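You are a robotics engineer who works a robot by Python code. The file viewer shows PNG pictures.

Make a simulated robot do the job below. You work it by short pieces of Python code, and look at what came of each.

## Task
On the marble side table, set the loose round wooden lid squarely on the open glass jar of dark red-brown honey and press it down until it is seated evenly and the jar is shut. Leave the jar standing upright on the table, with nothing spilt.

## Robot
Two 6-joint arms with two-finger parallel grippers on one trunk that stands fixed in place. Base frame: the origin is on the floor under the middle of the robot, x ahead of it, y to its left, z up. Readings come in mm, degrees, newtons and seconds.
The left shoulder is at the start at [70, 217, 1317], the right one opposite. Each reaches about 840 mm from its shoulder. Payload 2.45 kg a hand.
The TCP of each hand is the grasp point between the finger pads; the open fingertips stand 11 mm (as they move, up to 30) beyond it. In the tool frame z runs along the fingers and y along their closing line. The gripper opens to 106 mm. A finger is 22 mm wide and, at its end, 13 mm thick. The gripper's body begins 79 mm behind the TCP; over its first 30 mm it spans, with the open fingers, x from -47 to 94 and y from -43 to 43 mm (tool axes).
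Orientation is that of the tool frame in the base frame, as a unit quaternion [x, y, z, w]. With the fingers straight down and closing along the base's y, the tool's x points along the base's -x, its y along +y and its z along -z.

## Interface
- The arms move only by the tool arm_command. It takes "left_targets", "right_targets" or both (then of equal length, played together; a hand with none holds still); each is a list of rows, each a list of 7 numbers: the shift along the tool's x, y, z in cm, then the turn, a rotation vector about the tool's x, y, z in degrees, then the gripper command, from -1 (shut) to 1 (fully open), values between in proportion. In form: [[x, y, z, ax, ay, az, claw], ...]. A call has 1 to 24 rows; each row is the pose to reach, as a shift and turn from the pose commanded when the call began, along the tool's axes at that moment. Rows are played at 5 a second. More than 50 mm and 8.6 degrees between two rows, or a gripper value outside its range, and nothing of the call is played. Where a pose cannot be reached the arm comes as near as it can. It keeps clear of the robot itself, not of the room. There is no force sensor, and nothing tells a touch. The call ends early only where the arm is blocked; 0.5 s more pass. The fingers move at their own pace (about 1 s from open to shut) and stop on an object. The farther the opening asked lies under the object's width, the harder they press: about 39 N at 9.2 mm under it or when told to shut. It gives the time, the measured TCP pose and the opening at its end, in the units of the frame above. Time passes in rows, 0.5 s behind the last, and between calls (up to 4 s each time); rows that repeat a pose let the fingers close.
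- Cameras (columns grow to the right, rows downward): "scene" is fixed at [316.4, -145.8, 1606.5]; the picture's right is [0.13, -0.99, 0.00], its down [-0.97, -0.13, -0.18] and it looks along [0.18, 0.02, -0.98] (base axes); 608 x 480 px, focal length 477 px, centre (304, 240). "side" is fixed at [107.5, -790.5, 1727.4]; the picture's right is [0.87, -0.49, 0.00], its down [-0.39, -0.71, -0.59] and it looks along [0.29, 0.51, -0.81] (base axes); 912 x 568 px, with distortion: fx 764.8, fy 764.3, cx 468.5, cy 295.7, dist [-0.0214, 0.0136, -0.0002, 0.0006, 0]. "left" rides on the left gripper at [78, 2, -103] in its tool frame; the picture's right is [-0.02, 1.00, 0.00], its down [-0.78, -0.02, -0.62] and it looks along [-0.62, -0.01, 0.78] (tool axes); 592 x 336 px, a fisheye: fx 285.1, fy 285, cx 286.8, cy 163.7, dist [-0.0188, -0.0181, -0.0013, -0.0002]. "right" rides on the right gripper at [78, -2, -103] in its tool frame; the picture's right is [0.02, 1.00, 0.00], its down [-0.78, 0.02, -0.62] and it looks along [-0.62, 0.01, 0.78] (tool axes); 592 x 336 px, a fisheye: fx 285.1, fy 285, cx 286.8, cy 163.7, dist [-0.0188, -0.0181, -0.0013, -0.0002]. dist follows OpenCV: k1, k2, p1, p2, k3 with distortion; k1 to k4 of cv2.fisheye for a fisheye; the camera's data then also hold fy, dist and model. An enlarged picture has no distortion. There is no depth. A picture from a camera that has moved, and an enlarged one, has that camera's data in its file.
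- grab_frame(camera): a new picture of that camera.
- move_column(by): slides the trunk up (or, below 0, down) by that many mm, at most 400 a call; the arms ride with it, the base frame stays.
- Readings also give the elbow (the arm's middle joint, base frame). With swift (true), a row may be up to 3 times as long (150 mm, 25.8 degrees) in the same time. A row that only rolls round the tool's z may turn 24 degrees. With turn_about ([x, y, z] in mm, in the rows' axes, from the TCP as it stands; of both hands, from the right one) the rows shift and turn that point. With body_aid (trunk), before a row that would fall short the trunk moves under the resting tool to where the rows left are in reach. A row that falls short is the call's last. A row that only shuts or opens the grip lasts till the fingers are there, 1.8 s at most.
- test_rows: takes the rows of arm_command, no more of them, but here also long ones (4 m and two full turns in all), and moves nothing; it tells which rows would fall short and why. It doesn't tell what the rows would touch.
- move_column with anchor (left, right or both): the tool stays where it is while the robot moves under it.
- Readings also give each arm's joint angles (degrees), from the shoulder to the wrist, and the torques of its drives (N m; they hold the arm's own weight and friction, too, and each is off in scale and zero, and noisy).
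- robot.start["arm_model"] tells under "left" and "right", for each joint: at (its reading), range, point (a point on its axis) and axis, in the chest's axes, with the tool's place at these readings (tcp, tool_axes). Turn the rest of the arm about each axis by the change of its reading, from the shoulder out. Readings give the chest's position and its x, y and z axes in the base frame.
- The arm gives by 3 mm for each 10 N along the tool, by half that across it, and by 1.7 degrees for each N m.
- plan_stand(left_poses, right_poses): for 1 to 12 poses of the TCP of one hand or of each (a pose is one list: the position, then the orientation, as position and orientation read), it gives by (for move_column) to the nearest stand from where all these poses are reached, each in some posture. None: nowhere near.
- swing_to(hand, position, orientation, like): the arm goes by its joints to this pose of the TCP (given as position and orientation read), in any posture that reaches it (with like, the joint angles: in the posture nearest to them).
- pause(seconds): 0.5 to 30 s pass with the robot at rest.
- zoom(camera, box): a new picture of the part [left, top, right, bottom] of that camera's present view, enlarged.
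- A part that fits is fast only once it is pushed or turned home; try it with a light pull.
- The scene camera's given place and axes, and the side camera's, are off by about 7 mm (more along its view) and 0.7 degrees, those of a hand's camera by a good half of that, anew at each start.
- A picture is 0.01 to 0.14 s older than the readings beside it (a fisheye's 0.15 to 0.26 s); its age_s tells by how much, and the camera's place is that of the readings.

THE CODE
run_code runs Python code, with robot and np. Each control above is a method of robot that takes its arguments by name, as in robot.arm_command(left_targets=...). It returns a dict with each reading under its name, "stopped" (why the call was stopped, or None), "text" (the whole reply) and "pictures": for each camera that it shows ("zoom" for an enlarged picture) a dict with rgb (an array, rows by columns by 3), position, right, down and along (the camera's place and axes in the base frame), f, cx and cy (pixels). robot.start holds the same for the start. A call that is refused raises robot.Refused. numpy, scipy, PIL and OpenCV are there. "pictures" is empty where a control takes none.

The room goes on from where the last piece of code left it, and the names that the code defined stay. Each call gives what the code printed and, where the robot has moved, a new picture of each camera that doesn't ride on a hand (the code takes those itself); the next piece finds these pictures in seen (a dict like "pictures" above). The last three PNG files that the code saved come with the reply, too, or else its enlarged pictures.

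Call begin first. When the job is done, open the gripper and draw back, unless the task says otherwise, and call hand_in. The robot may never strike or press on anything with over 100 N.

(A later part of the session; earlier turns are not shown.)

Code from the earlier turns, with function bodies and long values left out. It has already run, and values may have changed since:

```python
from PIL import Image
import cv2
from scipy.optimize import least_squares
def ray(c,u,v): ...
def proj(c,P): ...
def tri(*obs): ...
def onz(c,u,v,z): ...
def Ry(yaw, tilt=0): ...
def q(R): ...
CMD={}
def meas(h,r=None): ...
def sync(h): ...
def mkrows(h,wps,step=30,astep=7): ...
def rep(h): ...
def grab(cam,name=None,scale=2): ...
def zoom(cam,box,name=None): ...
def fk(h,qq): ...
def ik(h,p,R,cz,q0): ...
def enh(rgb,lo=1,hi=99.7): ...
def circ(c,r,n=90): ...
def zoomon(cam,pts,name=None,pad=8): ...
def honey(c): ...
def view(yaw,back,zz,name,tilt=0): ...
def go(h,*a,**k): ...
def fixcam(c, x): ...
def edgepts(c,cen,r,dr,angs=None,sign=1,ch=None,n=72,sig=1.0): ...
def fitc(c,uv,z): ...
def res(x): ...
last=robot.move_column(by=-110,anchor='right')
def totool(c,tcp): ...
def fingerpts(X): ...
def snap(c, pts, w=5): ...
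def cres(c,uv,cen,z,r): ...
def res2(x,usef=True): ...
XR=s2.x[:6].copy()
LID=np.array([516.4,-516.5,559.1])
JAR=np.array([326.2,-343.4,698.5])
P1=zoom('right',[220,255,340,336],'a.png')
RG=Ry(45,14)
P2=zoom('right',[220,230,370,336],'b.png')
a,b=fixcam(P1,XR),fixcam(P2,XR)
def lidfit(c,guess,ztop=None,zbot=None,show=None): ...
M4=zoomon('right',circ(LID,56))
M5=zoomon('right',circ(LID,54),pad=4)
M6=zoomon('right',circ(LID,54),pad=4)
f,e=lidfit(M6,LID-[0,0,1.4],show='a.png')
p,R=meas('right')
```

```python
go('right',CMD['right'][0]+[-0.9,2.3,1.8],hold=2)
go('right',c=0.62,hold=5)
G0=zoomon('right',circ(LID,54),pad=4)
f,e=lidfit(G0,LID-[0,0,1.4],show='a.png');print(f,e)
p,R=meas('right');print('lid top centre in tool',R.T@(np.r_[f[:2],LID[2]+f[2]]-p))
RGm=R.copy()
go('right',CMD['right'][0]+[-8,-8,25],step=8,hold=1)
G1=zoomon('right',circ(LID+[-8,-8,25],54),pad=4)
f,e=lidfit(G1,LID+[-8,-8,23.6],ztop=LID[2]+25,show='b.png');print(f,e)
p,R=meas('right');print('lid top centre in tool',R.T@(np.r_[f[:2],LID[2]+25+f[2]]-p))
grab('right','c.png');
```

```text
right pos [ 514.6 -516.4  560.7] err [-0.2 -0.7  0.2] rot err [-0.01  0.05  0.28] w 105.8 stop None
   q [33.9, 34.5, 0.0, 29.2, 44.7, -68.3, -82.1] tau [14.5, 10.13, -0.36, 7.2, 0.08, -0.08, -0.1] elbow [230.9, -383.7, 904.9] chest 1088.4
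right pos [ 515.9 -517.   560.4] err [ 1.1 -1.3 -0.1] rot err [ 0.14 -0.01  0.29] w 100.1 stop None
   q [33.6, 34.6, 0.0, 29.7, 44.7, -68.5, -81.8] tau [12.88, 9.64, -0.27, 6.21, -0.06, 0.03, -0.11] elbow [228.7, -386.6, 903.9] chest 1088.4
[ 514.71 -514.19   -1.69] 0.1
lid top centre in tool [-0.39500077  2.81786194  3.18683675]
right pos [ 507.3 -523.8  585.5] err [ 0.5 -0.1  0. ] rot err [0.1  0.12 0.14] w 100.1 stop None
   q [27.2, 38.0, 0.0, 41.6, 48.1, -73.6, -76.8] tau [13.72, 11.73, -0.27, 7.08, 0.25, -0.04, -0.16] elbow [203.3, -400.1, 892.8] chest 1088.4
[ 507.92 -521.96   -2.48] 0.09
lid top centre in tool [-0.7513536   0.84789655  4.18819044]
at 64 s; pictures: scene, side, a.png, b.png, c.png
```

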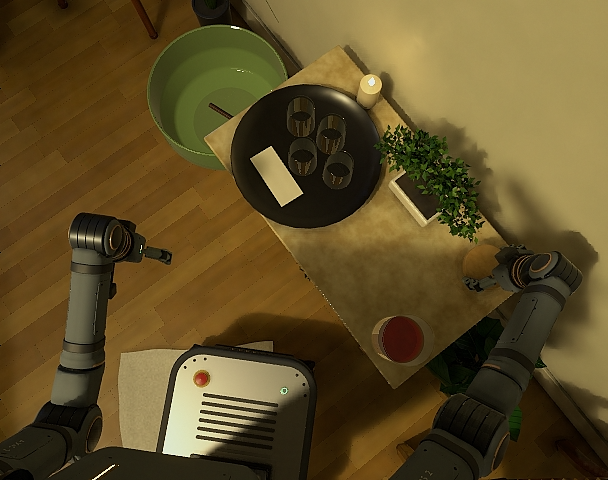

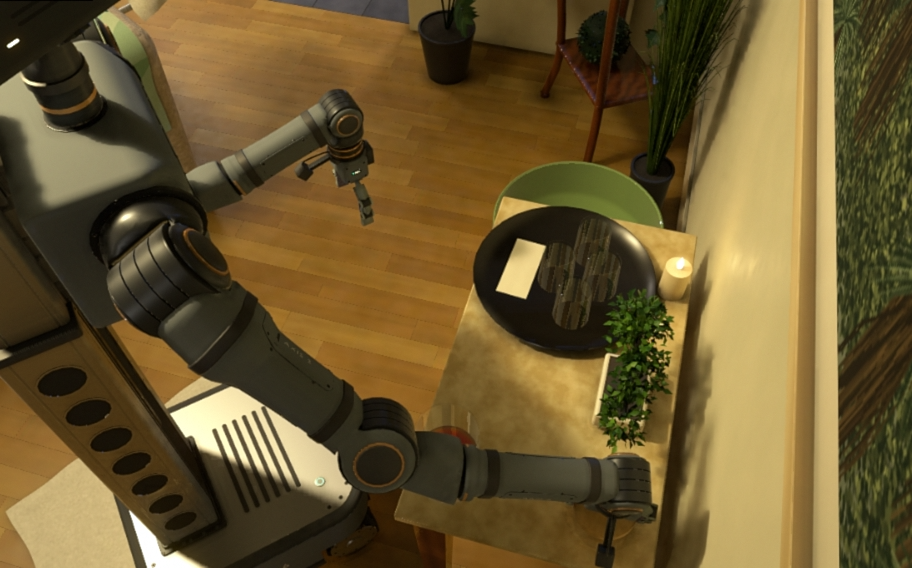

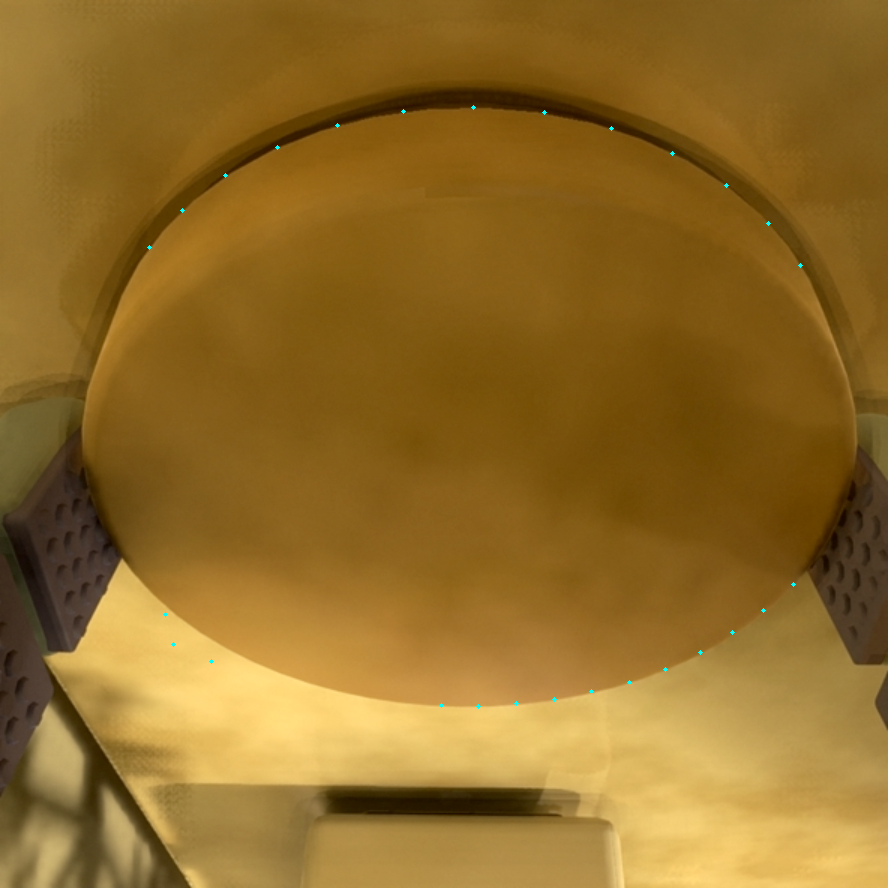

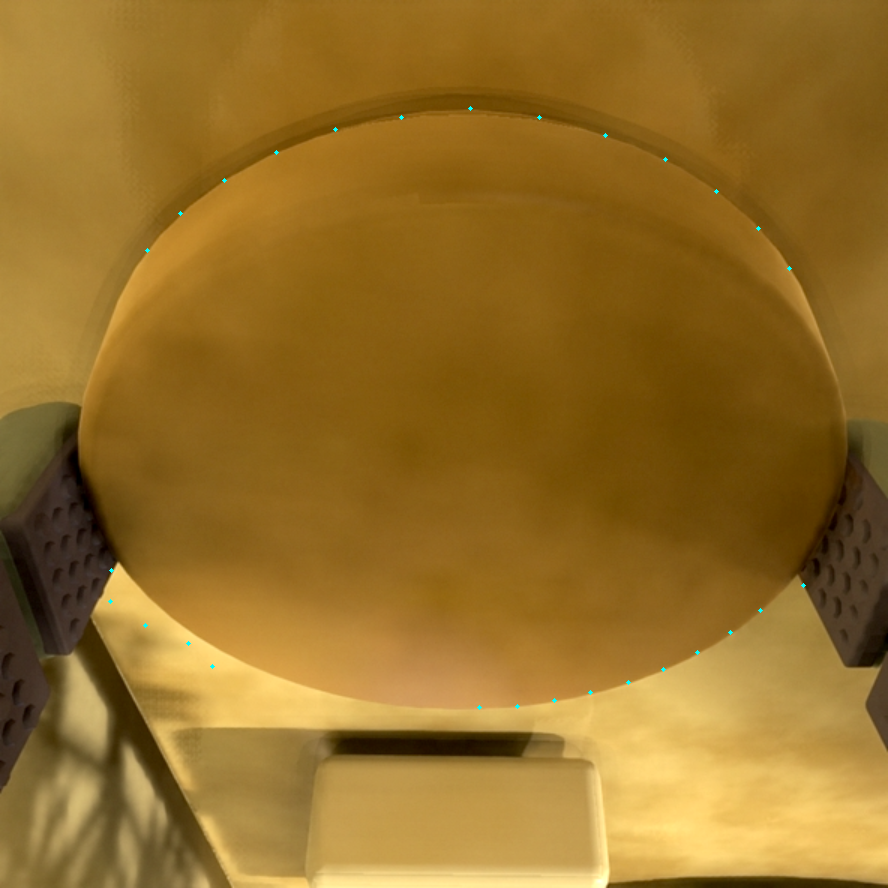

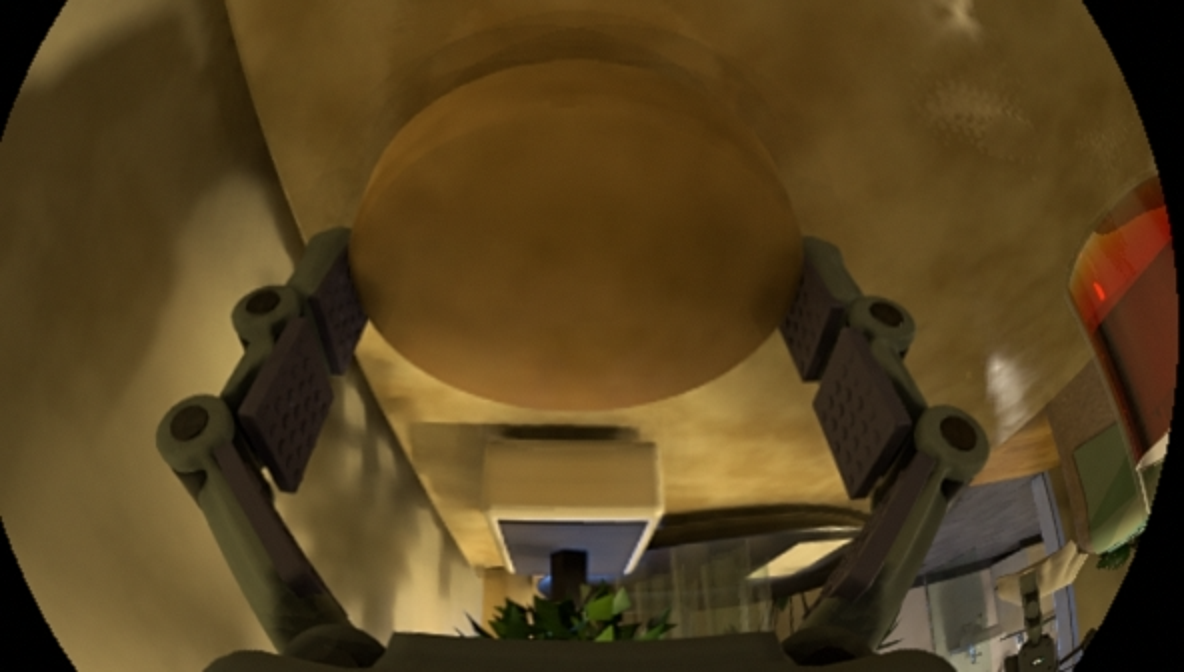

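```python
go('right',[470,-540,650],step=20)
go('right',[450,-480,790],step=25,test=True)
q0=last['right_joint angles']
for cz in [1150,1200,1250]:
    for yaw in [45,0,-45,-90]:
        print(cz,yaw,[ik('right',np.array([326,-343,zz]),Ry(yaw,14),cz,[-10,40,0,115,40,-90,-yaw+20]) for zz in (715,780)])
for cz in [1150,1200,1250]:
    for yaw,tl,cp in [(-90,40,(330,40,703)),(-90,30,(330,60,703)),(-100,30,(400,80,703)),(-100,45,(400,80,703))]:
        R=Ry(yaw,tl);p=np.array(cp)-R@np.array([78,2,-103]);print(cz,yaw,tl,p.round(),ik('left',p,R,cz,[0,10,0,90,30,-80,-90]))
```

```text
right pos [ 467.7 -539.7  650.3] err [-2.3  0.3  0.3] rot err [0.05 0.2  0.3 ] w 100.1 stop None
   q [12.0, 50.6, 0.0, 64.1, 62.2, -79.5, -66.8] tau [10.47, 14.61, -0.19, 6.07, 0.29, 0.2, -0.18] elbow [140.4, -446.6, 907.2] chest 1088.4
every row is in reach
1150 45 [(array([-45.,  90.,   0., 121.,  65., -40.,  -6.]), 7.2, array([  91., -515., 1130.])), (array([-33.,  90.,   0., 125.,  72., -56.,  -6.]), 35.9, array([  95., -515., 1135.]))]
1150 0 [(array([-47.,  88.,   0., 127.,  42., -47.,  57.]), 0.0, array([  84., -515., 1123.])), (array([-36.,  90.,   0., 133.,  51., -61.,  56.]), 27.5, array([  94., -515., 1134.]))]
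1150 -45 [(array([-30.,  46.,   0., 128.,  25., -84.,  72.]), 0.0, array([  -8., -431.,  956.])), (array([-36.,  90.,   0., 136.,  47., -69., 103.]), 2.8, array([  94., -515., 1134.]))]
1150 -90 [(array([ -19.,   30.,    0.,  123.,   15., -103.,  103.]), 0.0, array([  12., -365.,  897.])), (array([ -17.,   43.,    0.,  131.,   29., -110.,  114.]), 0.0, array([  35., -419.,  933.]))]
1200 45 [(array([-34.,  57.,   0., 114.,  54., -58., -27.]), 0.0, array([   4., -468., 1051.])), (array([-43.,  90.,   0., 122.,  66., -43.,  -6.]), 14.9, array([  92., -515., 1181.]))]
1200 0 [(array([-35.,  49.,   0., 119.,  34., -63.,  25.]), 0.0, array([ -18., -443., 1025.])), (array([-46.,  90.,   0., 129.,  43., -49.,  58.]), 7.3, array([  91., -515., 1180.]))]
1200 -45 [(array([-29.,  33.,   0., 120.,  16., -80.,  62.]), 0.0, array([ -24., -379.,  967.])), (array([-31.,  51.,   0., 130.,  29., -84.,  76.]), 0.0, array([ 1.000e+00, -4.500e+02,  1.026e+03]))]
1200 -90 [(array([-20.,  23.,   0., 115.,   8., -96.,  98.]), 0.0, array([   5., -333.,  933.])), (array([ -19.,   32.,    0.,  125.,   17., -105.,  105.]), 0.0, array([  16., -376.,  953.]))]
1250 45 [(array([-29.,  42.,   0., 105.,  47., -61., -38.]), 0.0, array([ -10., -417., 1043.])), (array([-37.,  64.,   0., 117.,  57., -55., -22.]), 0.0, array([  17., -486., 1130.]))]
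1250 0 [(array([-31.,  36.,   0., 110.,  28., -62.,  13.]), 0.0, array([ -29., -392., 1029.])), (array([-37.,  55.,   0., 122.,  36., -62.,  29.]), 0.0, array([  -8., -462., 1098.]))]
1250 -45 [(array([-27.,  25.,   0., 111.,  10., -74.,  56.]), 0.0, array([ -25., -342.,  996.])), (array([-29.,  36.,   0., 122.,  18., -82.,  64.]), 0.0, array([ -21., -393., 1026.]))]
1250 -90 [(array([-19.,  18.,   0., 106.,   3., -88.,  96.]), 0.0, array([   6., -309.,  973.])), (array([-20.,  25.,   0., 118.,   9., -98., 100.]), 0.0, array([   6., -342.,  986.]))]
1150 -90 40 [328. -86. 674.] (array([-13., -23.,   0.,  96.,  25., -90., -97.]), 43.2, array([ 35.,  99., 877.]))
1150 -90 30 [328. -59. 653.] (array([-13., -23.,   0.,  96.,  16., -89., -96.]), 44.9, array([ 35.,  99., 877.]))
1150 -100 30 [377. -37. 653.] (array([  -3.,  -23.,    0.,   90.,    9.,  -94., -100.]), 15.1, array([ 85.,  99., 875.]))
1150 -100 45 [376. -46. 685.] (array([ -4., -21.,   0.,  93.,  23., -97., -99.]), 0.0, array([ 80., 109., 871.]))
1200 -90 40 [328. -86. 674.] (array([ -13.,  -23.,    0.,   88.,   23.,  -81., -100.]), 27.0, array([ 38.,  99., 927.]))
1200 -90 30 [328. -59. 653.] (array([-13., -23.,   0.,  88.,  13., -80., -98.]), 29.1, array([ 38.,  99., 927.]))
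1200 -100 30 [377. -37. 653.] (array([  -3.,  -23.,    0.,   82.,    7.,  -84., -101.]), 0.2, array([ 85.,  99., 925.]))
1200 -100 45 [376. -46. 685.] (array([  -2.,  -18.,    0.,   83.,   27.,  -89., -102.]), 0.0, array([ 89., 126., 916.]))
1250 -90 40 [328. -86. 674.] (array([ -11.,  -23.,    0.,   79.,   20.,  -72., -101.]), 9.3, array([ 45.,  99., 976.]))
1250 -90 30 [328. -59. 653.] (array([-11., -23.,   0.,  78.,  10., -70., -98.]), 11.5, array([ 46.,  99., 976.]))
1250 -100 30 [377. -37. 653.] (array([   1.,  -19.,    0.,   69.,   11.,  -75., -102.]), 0.0, array([103., 117., 970.]))
1250 -100 45 [376. -46. 685.] (array([   1.,  -15.,    0.,   71.,   30.,  -81., -106.]), 0.0, array([106., 140., 963.]))
at 66 s; pictures: scene, side
```

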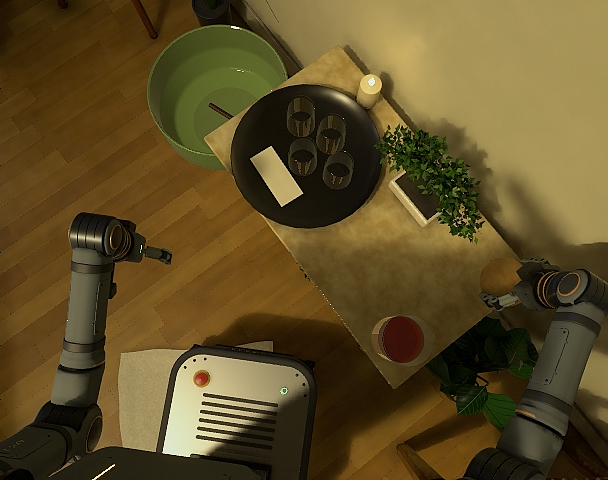

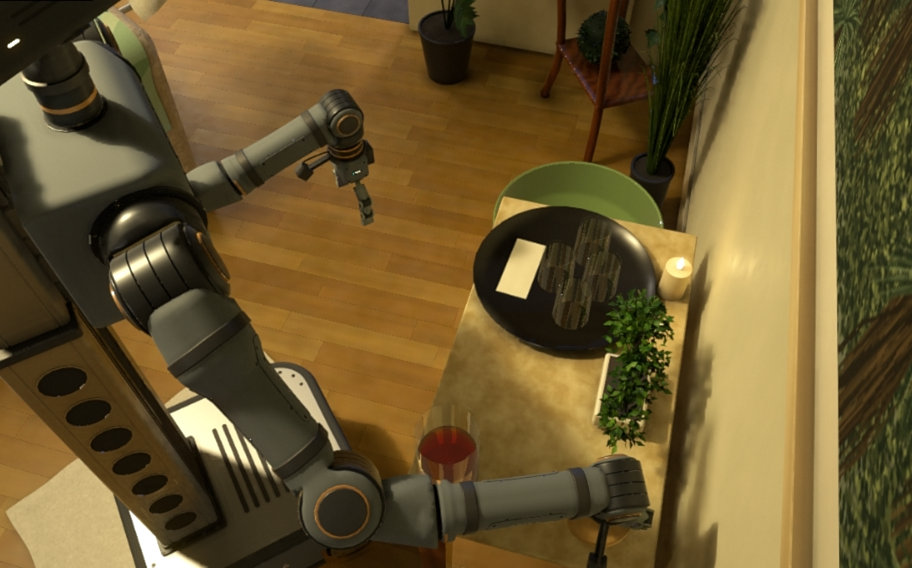

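```python
go('right',[445,-470,790],Ry(25,14),step=25)
last=robot.move_column(by=160,anchor='right');rep('right');sync('left');sync('right');rep('left')
RL=Ry(-100,45);pL=np.array([400,80,704])-RL@np.array([78,2,-103]);print(pL)
go('left',[410,100,760],Ry(-100,10),test=True)
```

```text
right pos [ 450.6 -483.3  760.5] err [  5.6 -13.3 -29.5] rot err [0.02 0.12 4.06] w 100.1 stop None
   q [-20.4, 91.5, 0.0, 96.3, 95.5, -56.7, -25.3] tau [9.05, 13.31, -0.28, 0.84, -0.05, 0.37, -0.12] elbow [99.4, -514.2, 1087.6] chest 1090.3
!!! ["right hand out of reach, approached as far as the arm can: row 6 (row 6: the arm can't take that pose from this posture; short by 9.0 mm and 1.0 degrees)"] None
right pos [ 451.2 -483.6  761.1] err [ 0.6 -0.3  0.6] rot err [0. 0. 0.] w 100.1 stop None
   q [-62.4, 123.3, 0.0, 86.0, 153.4, -20.2, -57.9] tau [13.12, 5.61, -0.28, -2.17, -0.12, 0.06, -0.1] elbow [229.1, -467.8, 1243.5] chest 1194.6
left pos [423.5 216.6 736.2] err [0. 0. 0.] rot err [0. 0. 0.] w 106.0 stop None
   q [0.5, 0.2, 0.0, 104.9, 0.1, -105.4, 0.0] tau [7.92, 0.22, 0.22, 8.76, -0.01, -0.24, 0.01] elbow [101.7, 218.5, 895.1] chest 1194.6
[375.80579198 -45.69463114 686.32233047]
left hand would fall short: row 9, 10, 11, 12, 13, 14, 15 (row 9: the arm would meet the robot's body; short by 9.0 mm and 7.0 degrees; the last pose is in reach with the trunk moved by 200.0 mm; with body_aid the robot looks for a place from which the rows are in reach)
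at 71 s; pictures: scene, side
```

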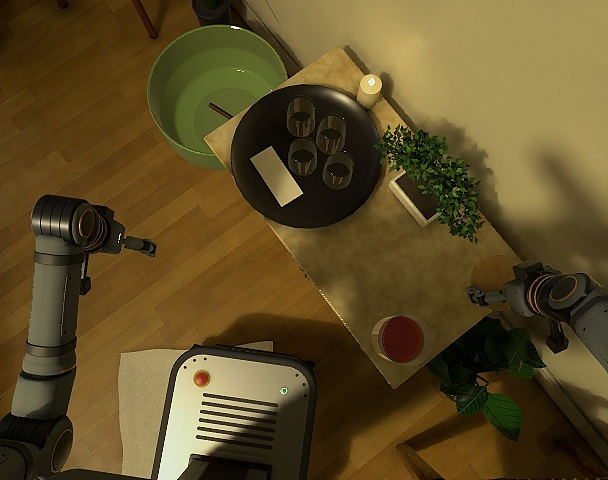

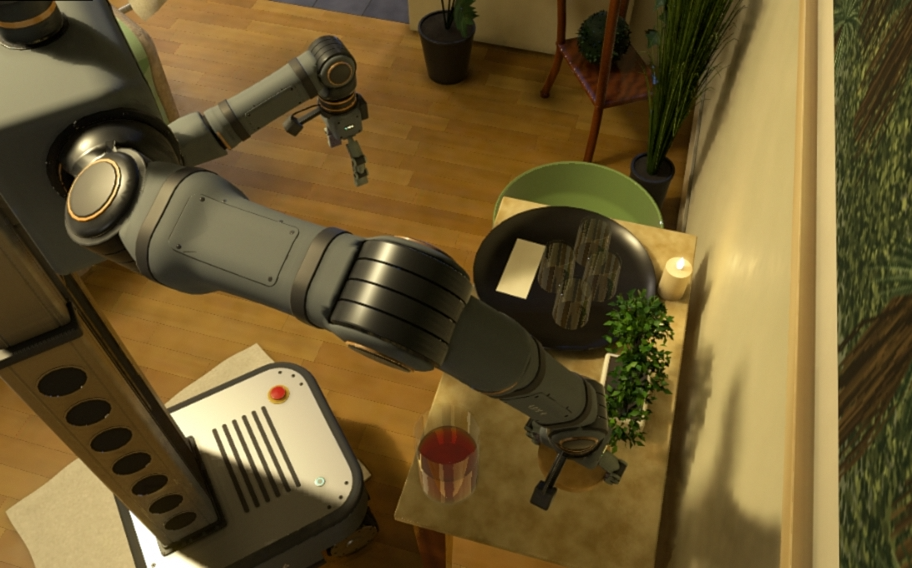

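```python
qn=np.array(last['right_joint angles']);cz=last['chest position'][2]
def swingpath(h,qa,qb,cz):
    for t in np.linspace(0,1,9):
        P,R,pts,_=fk(h,qa+(qb-qa)*t);P=P+[2,-2,cz];w=pts[5]+[2,-2,cz]
        print('  ',P.round(),'tilt',np.degrees(np.arccos(-R[2,2])).round(),'wall',((1180-(P[0]-P[1]))/1.414).round(),((1180-(w[0]-w[1]))/1.414).round())
for tgt,R in [([430,-430,810],Ry(20,14)),([420,-420,800],Ry(-10,14))]:
    qb,e,el=ik('right',np.array(tgt),R,cz,[-15,55,0,105,55,-70,0]);print(qb,e,el);swingpath('right',qn,qb,cz)
for zz in [800,830,850]:
    print(zz,ik('right',np.array([451,-483,zz]),CMD['right'][1],cz,qn),ik('right',np.array([451,-483,zz]),CMD['right'][1],cz,[-15,55,0,105,55,-70,0]))
```

```text
[-17.  72.   0. 105.  70. -64.  -6.] 0.0 [  71. -500. 1098.]
   [ 448. -484.  765.] tilt 14.0 wall 175.0 190.0
   [ 430. -481.  776.] tilt 14.0 wall 190.0 193.0
   [ 414. -476.  784.] tilt 15.0 wall 205.0 198.0
   [ 402. -469.  789.] tilt 15.0 wall 218.0 205.0
   [ 395. -461.  792.] tilt 15.0 wall 229.0 213.0
   [ 395. -453.  794.] tilt 15.0 wall 235.0 222.0
   [ 401. -445.  797.] tilt 14.0 wall 237.0 230.0
   [ 413. -437.  802.] tilt 13.0 wall 233.0 239.0
   [ 432. -430.  812.] tilt 14.0 wall 225.0 248.0
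[-18.  67.   0. 111.  55. -69.  31.] 0.0 [  61. -491. 1075.]
   [ 448. -484.  765.] tilt 14.0 wall 175.0 190.0
   [ 421. -478.  772.] tilt 14.0 wall 199.0 197.0
   [ 397. -469.  775.] tilt 14.0 wall 222.0 208.0
   [ 380. -459.  776.] tilt 14.0 wall 241.0 220.0
   [ 370. -450.  776.] tilt 13.0 wall 255.0 232.0
   [ 370. -441.  776.] tilt 11.0 wall 261.0 245.0
   [ 379. -433.  779.] tilt 9.0 wall 261.0 258.0
   [ 397. -426.  787.] tilt 10.0 wall 253.0 270.0
   [ 421. -420.  802.] tilt 14.0 wall 239.0 283.0
800 (array([-52., 118.,   0.,  90., 133., -27., -43.]), 0.0, array([ 197., -481., 1257.])) (array([ -6.,  62.,   0.,  90.,  70., -72., -31.]), 0.0, array([  86., -481., 1056.]))
830 (array([-42., 111.,   0.,  93., 119., -35., -33.]), 0.0, array([ 162., -496., 1254.])) (array([ -8.,  69.,   0.,  93.,  76., -71., -28.]), 0.0, array([  85., -496., 1087.]))
850 (array([-34., 105.,   0.,  95., 110., -42., -29.]), 0.0, array([ 138., -505., 1243.])) (array([-10.,  75.,   0.,  95.,  81., -69., -26.]), 0.0, array([  86., -505., 1115.]))
at 71 s; pictures: none, as the robot has not moved
```

```python
last=robot.swing_to(hand='right',position=[430,-430,810],orientation=q(Ry(20,14)),like=[-17,72,0,105,70,-64,-6]);CMD['right']=(np.array([430,-430,810.]),Ry(20,14));rep('right')
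if last['right_joint angles'][1]<85:
    last=robot.move_column(by=65,anchor='right');rep('right');sync('left')
grab('right','a.png')
for p,R in [([410,140,760],Ry(-100,10)),([400,60,700],Ry(-100,35)),([420,120,690],Ry(-100,40))]:
    print(ik('left',np.array(p),R,last['chest position'][2],[0,10,0,90,30,-80,-90]));go('left',p,R,test=True)
```

```text
Traceback (most recent call last):
  File "code26", line 2, in <module>
    last=robot.swing_to(hand='right',position=[430,-430,810],orientation=q(Ry(20,14)),like=[-17,72,0,105,70,-64,-6]);CMD['right']=(np.array([430,-430,810.]),Ry(20,14));rep('right')
Refused: it found no way there; nothing moved
at 71 s; pictures: scene, side
```

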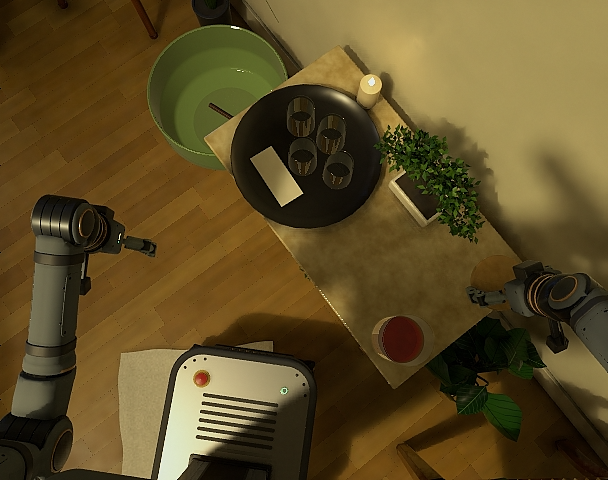

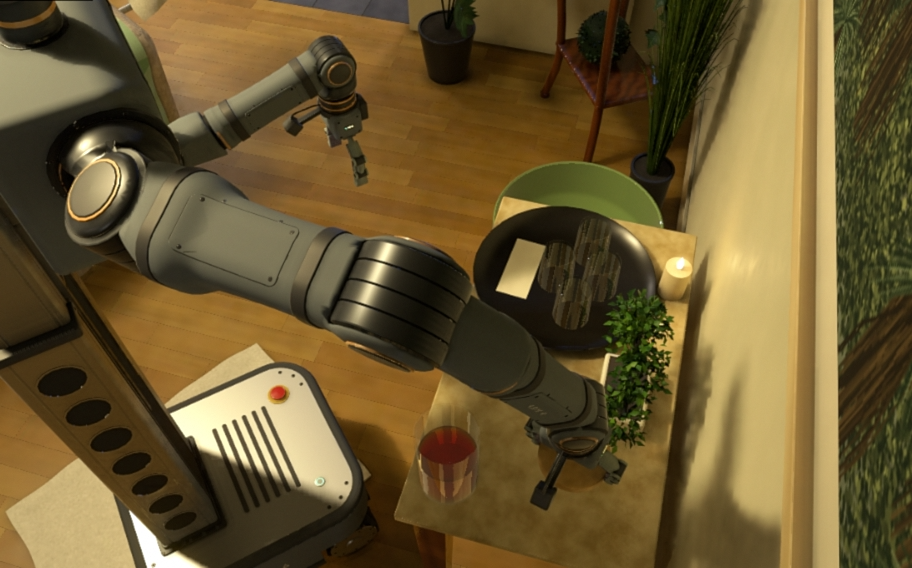

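```python
go('right',[451,-483,845],step=20)
qn=np.array(last['right_joint angles']);cz=last['chest position'][2]
tgt=[440,-440,820];R=Ry(20,14)
qb,e,el=ik('right',np.array(tgt),R,cz,[-15,55,0,105,55,-70,0]);print(qb,e,el);swingpath('right',qn,qb,cz)
try:
    last=robot.swing_to(hand='right',position=tgt,orientation=q(R),like=qb.tolist());CMD['right']=(np.array(tgt,float),R);rep('right')
except robot.Refused as ex: print('refused',ex)
```

```text
right pos [ 449.1 -484.3  844.9] err [-1.9 -1.3 -0.1] rot err [ 0.14 -0.08  0.01] w 100.1 stop None
   q [-34.1, 103.8, 0.0, 94.9, 108.6, -42.2, -28.7] tau [10.5, 11.44, -0.27, -0.72, -0.05, 0.22, -0.2] elbow [135.0, -505.1, 1240.1] chest 1196.8
[-13.  70.   0. 103.  70. -67.  -9.] 0.0 [  75. -497. 1090.]
   [ 449. -483.  849.] tilt 14.0 wall 175.0 190.0
   [ 442. -481.  845.] tilt 14.0 wall 182.0 195.0
   [ 437. -477.  841.] tilt 14.0 wall 188.0 200.0
   [ 433. -473.  837.] tilt 14.0 wall 194.0 206.0
   [ 432. -467.  833.] tilt 14.0 wall 199.0 211.0
   [ 432. -461.  830.] tilt 14.0 wall 203.0 217.0
   [ 435. -453.  827.] tilt 14.0 wall 207.0 223.0
   [ 439. -445.  826.] tilt 14.0 wall 209.0 229.0
   [ 444. -437.  825.] tilt 15.0 wall 211.0 235.0
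right pos [ 439.7 -440.2  819.5] err [-0.3 -0.2 -0.5] rot err [ 0.34 -0.06  0.01] w 100.1 stop None
   q [-15.3, 72.6, 0.0, 103.2, 71.8, -65.0, -7.8] tau [9.02, 13.02, -0.27, 3.44, -0.03, 0.3, -0.15] elbow [75.5, -501.0, 1102.8] chest 1196.8
at 74 s; pictures: scene, side
```

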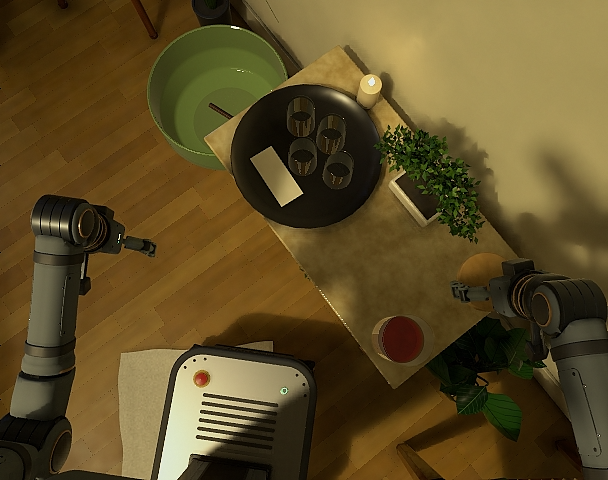

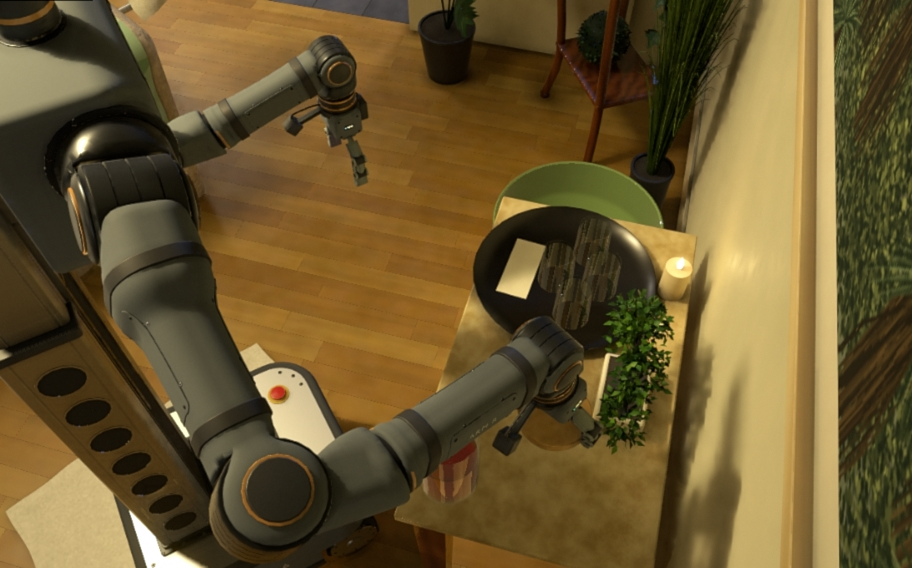

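```python
last=robot.move_column(by=60,anchor='right');rep('right');sync('left');rep('left')
grab('right','a.png')
for p,R in [([410,140,760],Ry(-100,10)),([400,60,700],Ry(-100,35)),([420,120,690],Ry(-100,40)),([400,120,690],Ry(-80,40)),([430,120,690],Ry(-65,40))]:
    print(ik('left',np.array(p),R,last['chest position'][2],[0,10,0,90,30,-80,-90]));go('left',p,R,test=True)
```

```text
right pos [ 439.6 -440.   819.3] err [-0.4  0.  -0.7] rot err [-0.13 -0.01 -0.07] w 100.1 stop None
   q [-10.5, 56.3, 0.0, 96.9, 58.9, -69.7, -15.1] tau [7.92, 12.27, -0.25, 5.56, -0.03, 0.35, -0.11] elbow [70.5, -462.5, 1085.3] chest 1255.0
left pos [422.8 216.4 795.4] err [0. 0. 0.] rot err [0. 0. 0.] w 106.0 stop None
   q [0.5, 0.1, 0.0, 104.9, 0.0, -105.4, 0.0] tau [8.76, -0.23, 0.16, 8.92, -0.07, -0.17, -0.01] elbow [101.7, 216.7, 958.1] chest 1255.0
(array([  -1.,   -8.,    0.,   99.,    2.,  -99., -100.]), 0.0, array([ 93., 174., 960.]))
every row is in reach
(array([   2.,   -5.,    0.,   79.,   30.,  -87., -103.]), 0.0, array([109., 190., 960.]))
every row is in reach
(array([   8.,    5.,    0.,   67.,   44.,  -86., -109.]), 0.0, array([140., 243., 966.]))
every row is in reach
(array([ -6.,   7.,   0.,  83.,  48., -74., -92.]), 0.0, array([ 69., 249., 958.]))
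every row is in reach
(array([ -7.,   5.,   0.,  84.,  45., -64., -79.]), 0.0, array([ 64., 241., 957.]))
every row is in reach
at 76 s; pictures: scene, side, a.png
```

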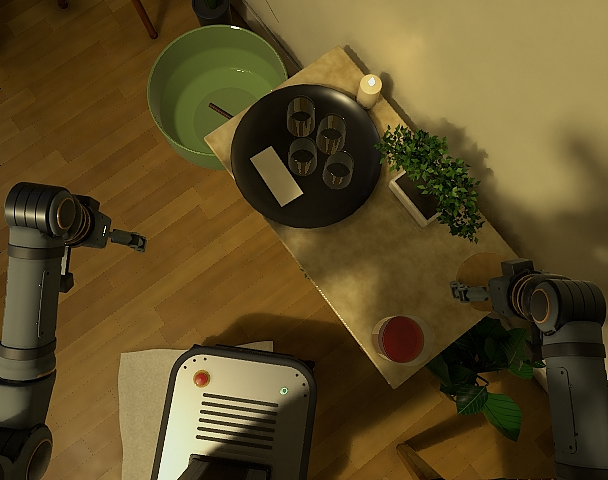

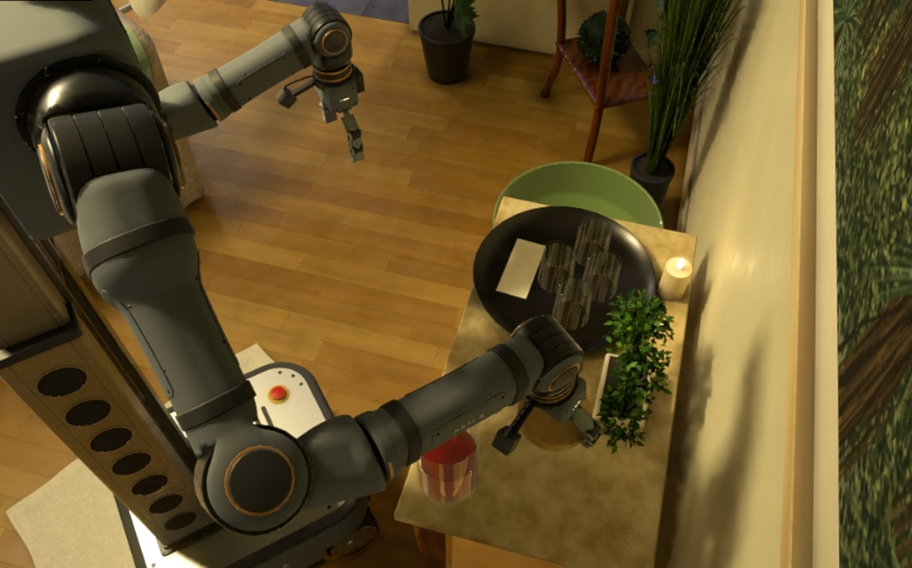

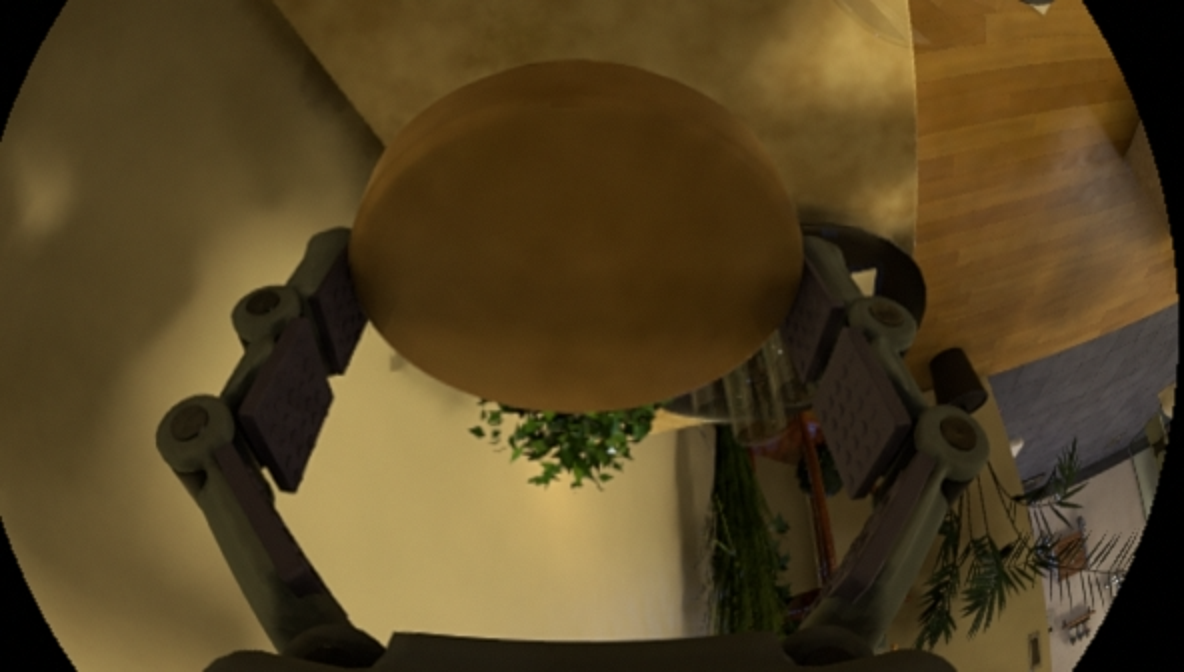

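```python
go('left',[420,120,690],Ry(-100,40))
go('left',pL,RL,test=True)
go('left',pL,RL)
RP=Ry(-10,14)
go('right',[380,-390,775],RP)
go('right',[326.5,-344,755],RP,step=20,hold=2)
grab('right','a.png')
grab('left','b.png')
V1=zoomon('left',np.r_[circ(JAR-[0,0,20],55),circ(JAR+[0,0,70],55)],'c.png',pad=2)
```

```text
left pos [419.7 120.6 692.2] err [-0.3  0.6  2.2] rot err [-0.09 -0.09  0.02] w 106.0 stop None
   q [6.9, 5.6, 0.0, 69.3, 44.9, -86.9, -107.9] tau [9.34, -0.21, 0.13, 7.56, 0.73, -0.31, -0.02] elbow [133.1, 246.9, 963.9] chest 1254.9
left hand would fall short: row 5, 6 (row 5: the arm would meet the robot's body; short by 9.0 mm and 0.0 degrees; the last pose is in reach with the trunk moved by 100.0 mm; with body_aid the robot looks for a place from which the rows are in reach)
left pos [386.4  -7.9 689.3] err [10.6 37.8  3. ] rot err [ 1.51 -0.04  0.04] w 106.0 stop None
   q [1.7, -10.3, 0.0, 72.1, 33.0, -83.1, -105.8] tau [7.59, -4.16, 0.2, 7.45, 0.8, -0.3, -0.04] elbow [110.9, 162.7, 962.0] chest 1253.0
!!! ["left hand out of reach, approached as far as the arm can: row 5 (row 5: the arm would meet the robot's body; short by 9.0 mm and 0.0 degrees)"] None
right pos [ 380.6 -389.7  775.1] err [0.6 0.3 0.1] rot err [0.07 0.04 0.07] w 100.1 stop None
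   q [-23.5, 48.8, 0.0, 109.8, 38.1, -67.6, 26.7] tau [6.05, 8.39, -0.23, 6.09, -0.37, 0.2, -0.17] elbow [19.3, -442.0, 1064.9] chest 1254.5
right pos [ 326.3 -344.4  755.4] err [-0.2 -0.4  0.4] rot err [0.07 0.04 0.07] w 100.1 stop None
   q [-33.3, 42.6, 0.0, 117.8, 28.0, -66.4, 31.0] tau [2.81, 5.94, -0.31, 7.32, -0.36, 0.34, -0.19] elbow [-27.4, -418.6, 1052.8] chest 1254.5
at 86 s; pictures: scene, side, a.png, b.png, c.png
```

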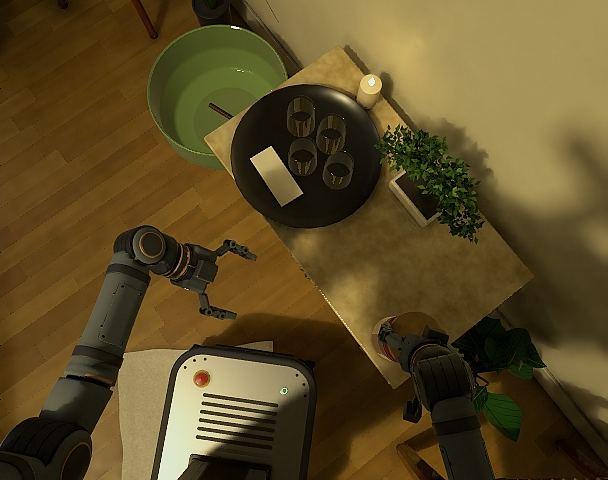

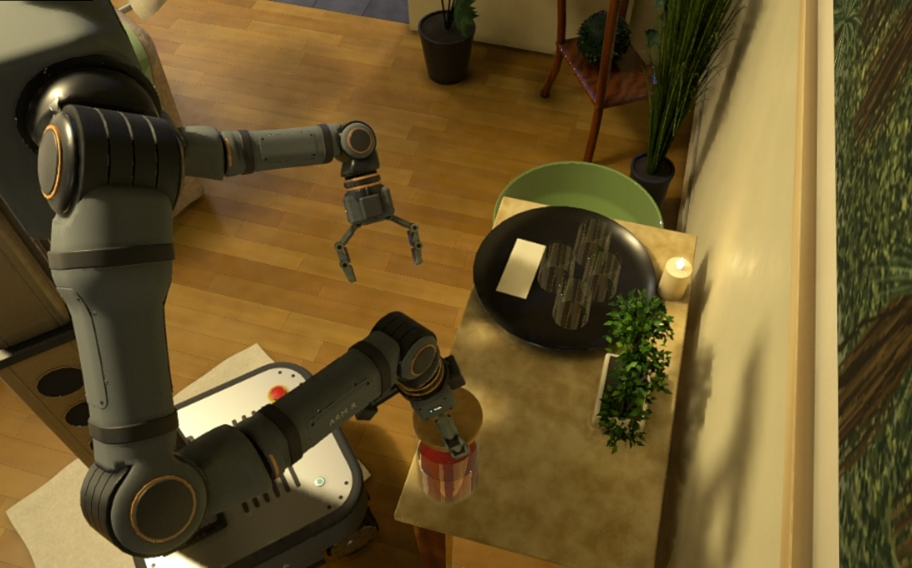

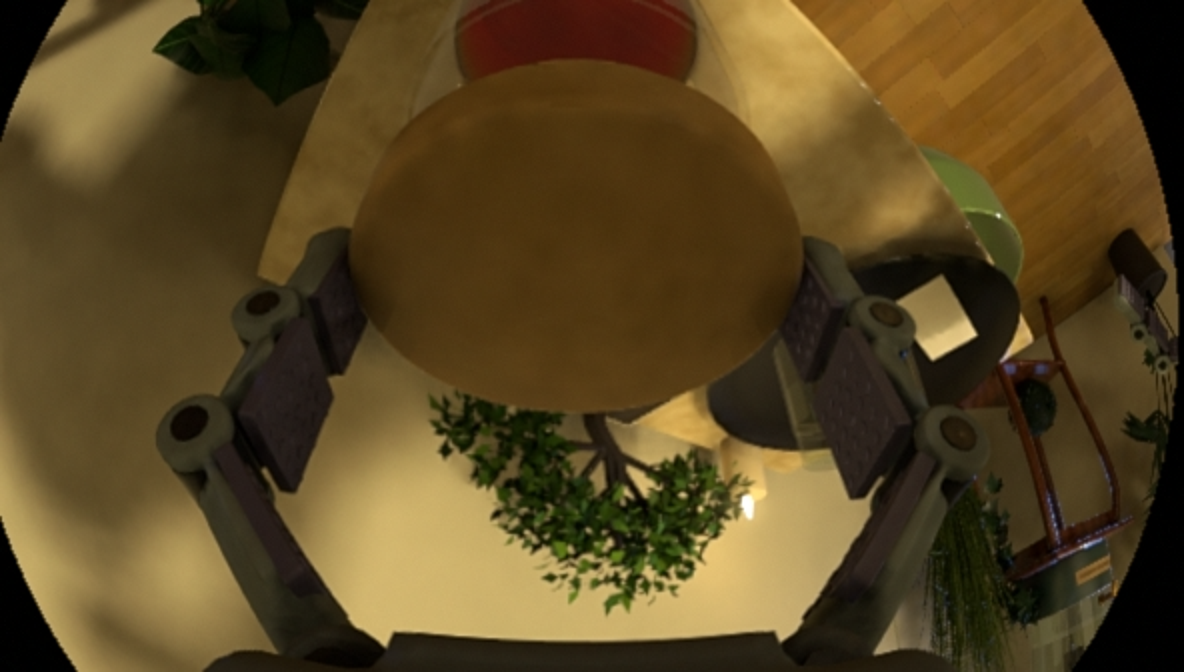

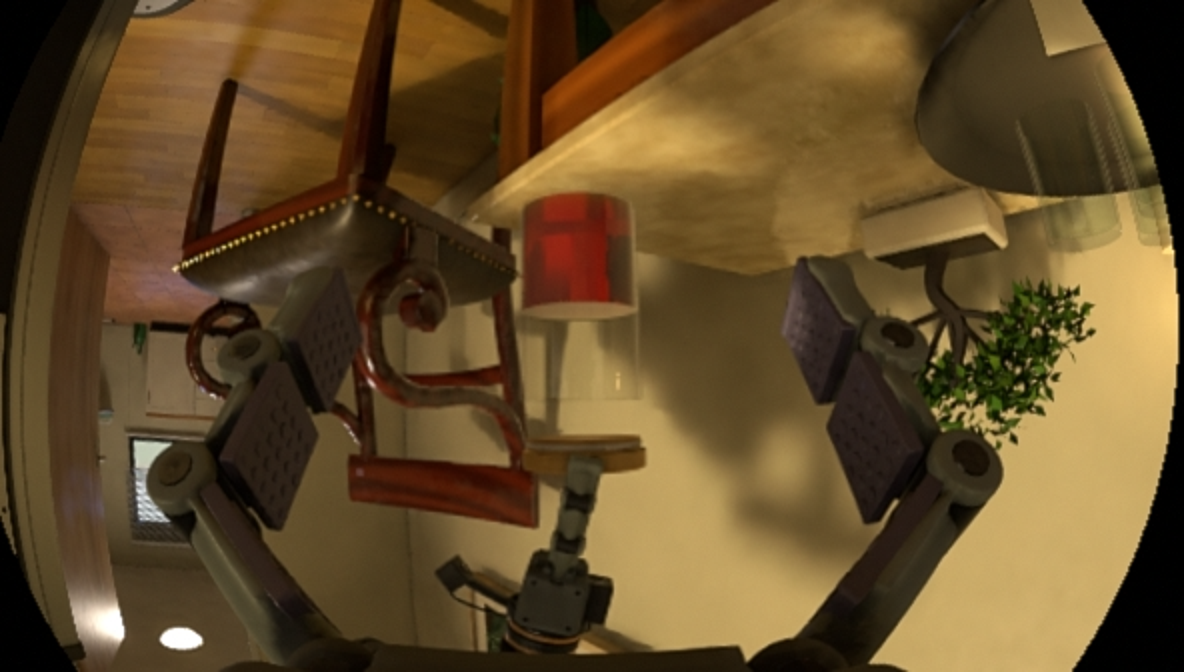

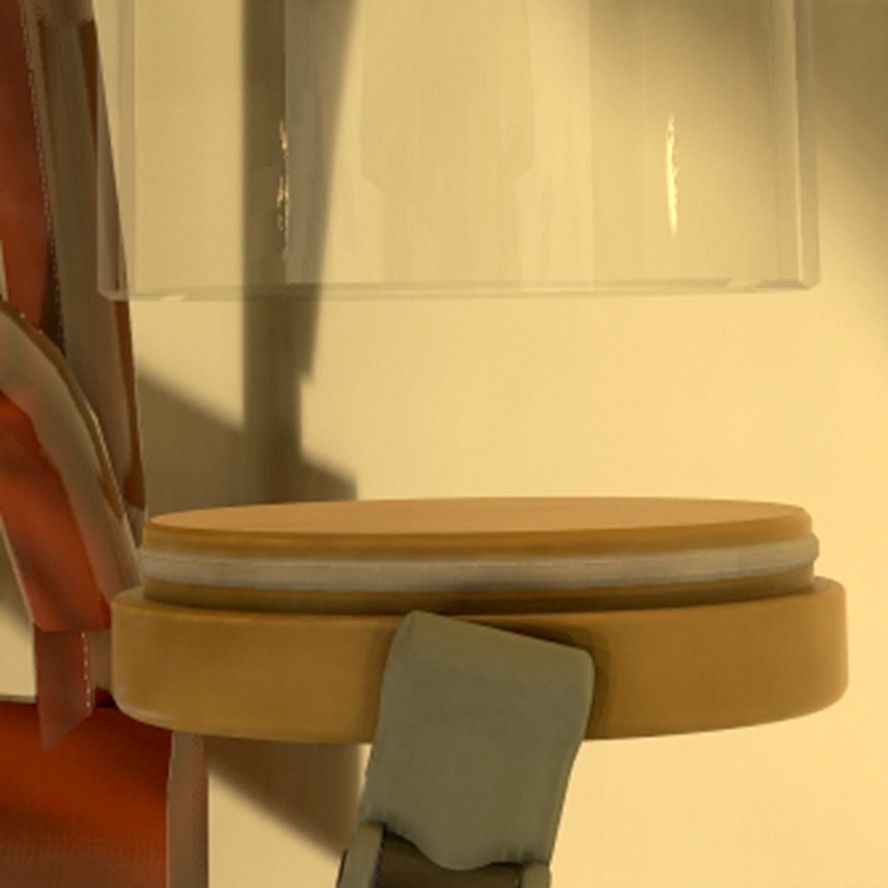

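```python
go('left',CMD['left'][0]+[3,15,-3])
def azim(c,u,v):
    o,d=ray(c,u/1.5,v/1.5);return np.arctan2(d[1],d[0]),d[2]/np.hypot(d[0],d[1])
def side(c,l,r,name):
    (a1,e1),(a2,e2)=azim(c,*l),azim(c,*r);dist=np.linalg.norm(JAR[:2]-c['position'][:2])
    a0=np.arctan2(*(JAR[:2]-c['position'][:2])[::-1])
    print(name,'lateral(+x)',round(((a1+a2)/2-a0)*dist,2),'width',round(2*dist*np.sin((a2-a1)/2),1),'z',round(c['position'][2]+e1*dist,1),round(c['position'][2]+e2*dist,1))
side(V1,(97,290),(820,282),'rim');side(V1,(111,597),(847,587),'lid bottom');side(V1,(113,700),(849,690),'lid top');side(V1,(138,552),(819,545),'seal');side(V1,(146,525),(811,517),'plug end')
go('right',[324.8,-343.7,736],RP,step=10,hold=2)
V2=zoomon('left',np.r_[circ(JAR-[0,0,20],55),circ(JAR+[0,0,50],55)],'a.png',pad=2)
W2=zoom('right',[160,0,420,215]);Image.fromarray(enh(W2['rgb'])).resize((888,888),Image.BICUBIC).save('b.png')
W3=zoom('side',[405,395,495,485],'c.png')
```

```text
left pos [388.6   7.3 684.4] err [-0.8  0.2 -1.9] rot err [-0.28  0.04 -0.18] w 106.0 stop None
   q [2.5, -8.2, 0.0, 71.0, 35.2, -83.2, -106.4] tau [8.43, -3.14, 0.29, 7.7, 0.97, -0.39, -0.05] elbow [114.7, 173.5, 960.8] chest 1254.5
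rim lateral(+x) 1.64 width 100.8 z 703.6 703.7
lid bottom lateral(+x) 3.85 width 101.3 z 745.6 745.4
lid top lateral(+x) 3.92 width 100.9 z 759.5 759.2
seal lateral(+x) 3.88 width 94.0 z 739.6 739.7
plug end lateral(+x) 3.94 width 91.9 z 735.9 735.9
right pos [ 324.7 -342.5  736. ] err [-0.1  1.2  0. ] rot err [0.07 0.04 0.07] w 100.1 stop None
   q [-32.5, 37.8, 0.0, 114.7, 25.4, -65.3, 27.2] tau [2.76, 5.81, -0.23, 7.3, -0.38, 0.28, -0.17] elbow [-28.4, -398.9, 1040.7] chest 1254.2
at 87 s; pictures: scene, side, a.png, b.png, c.png
```

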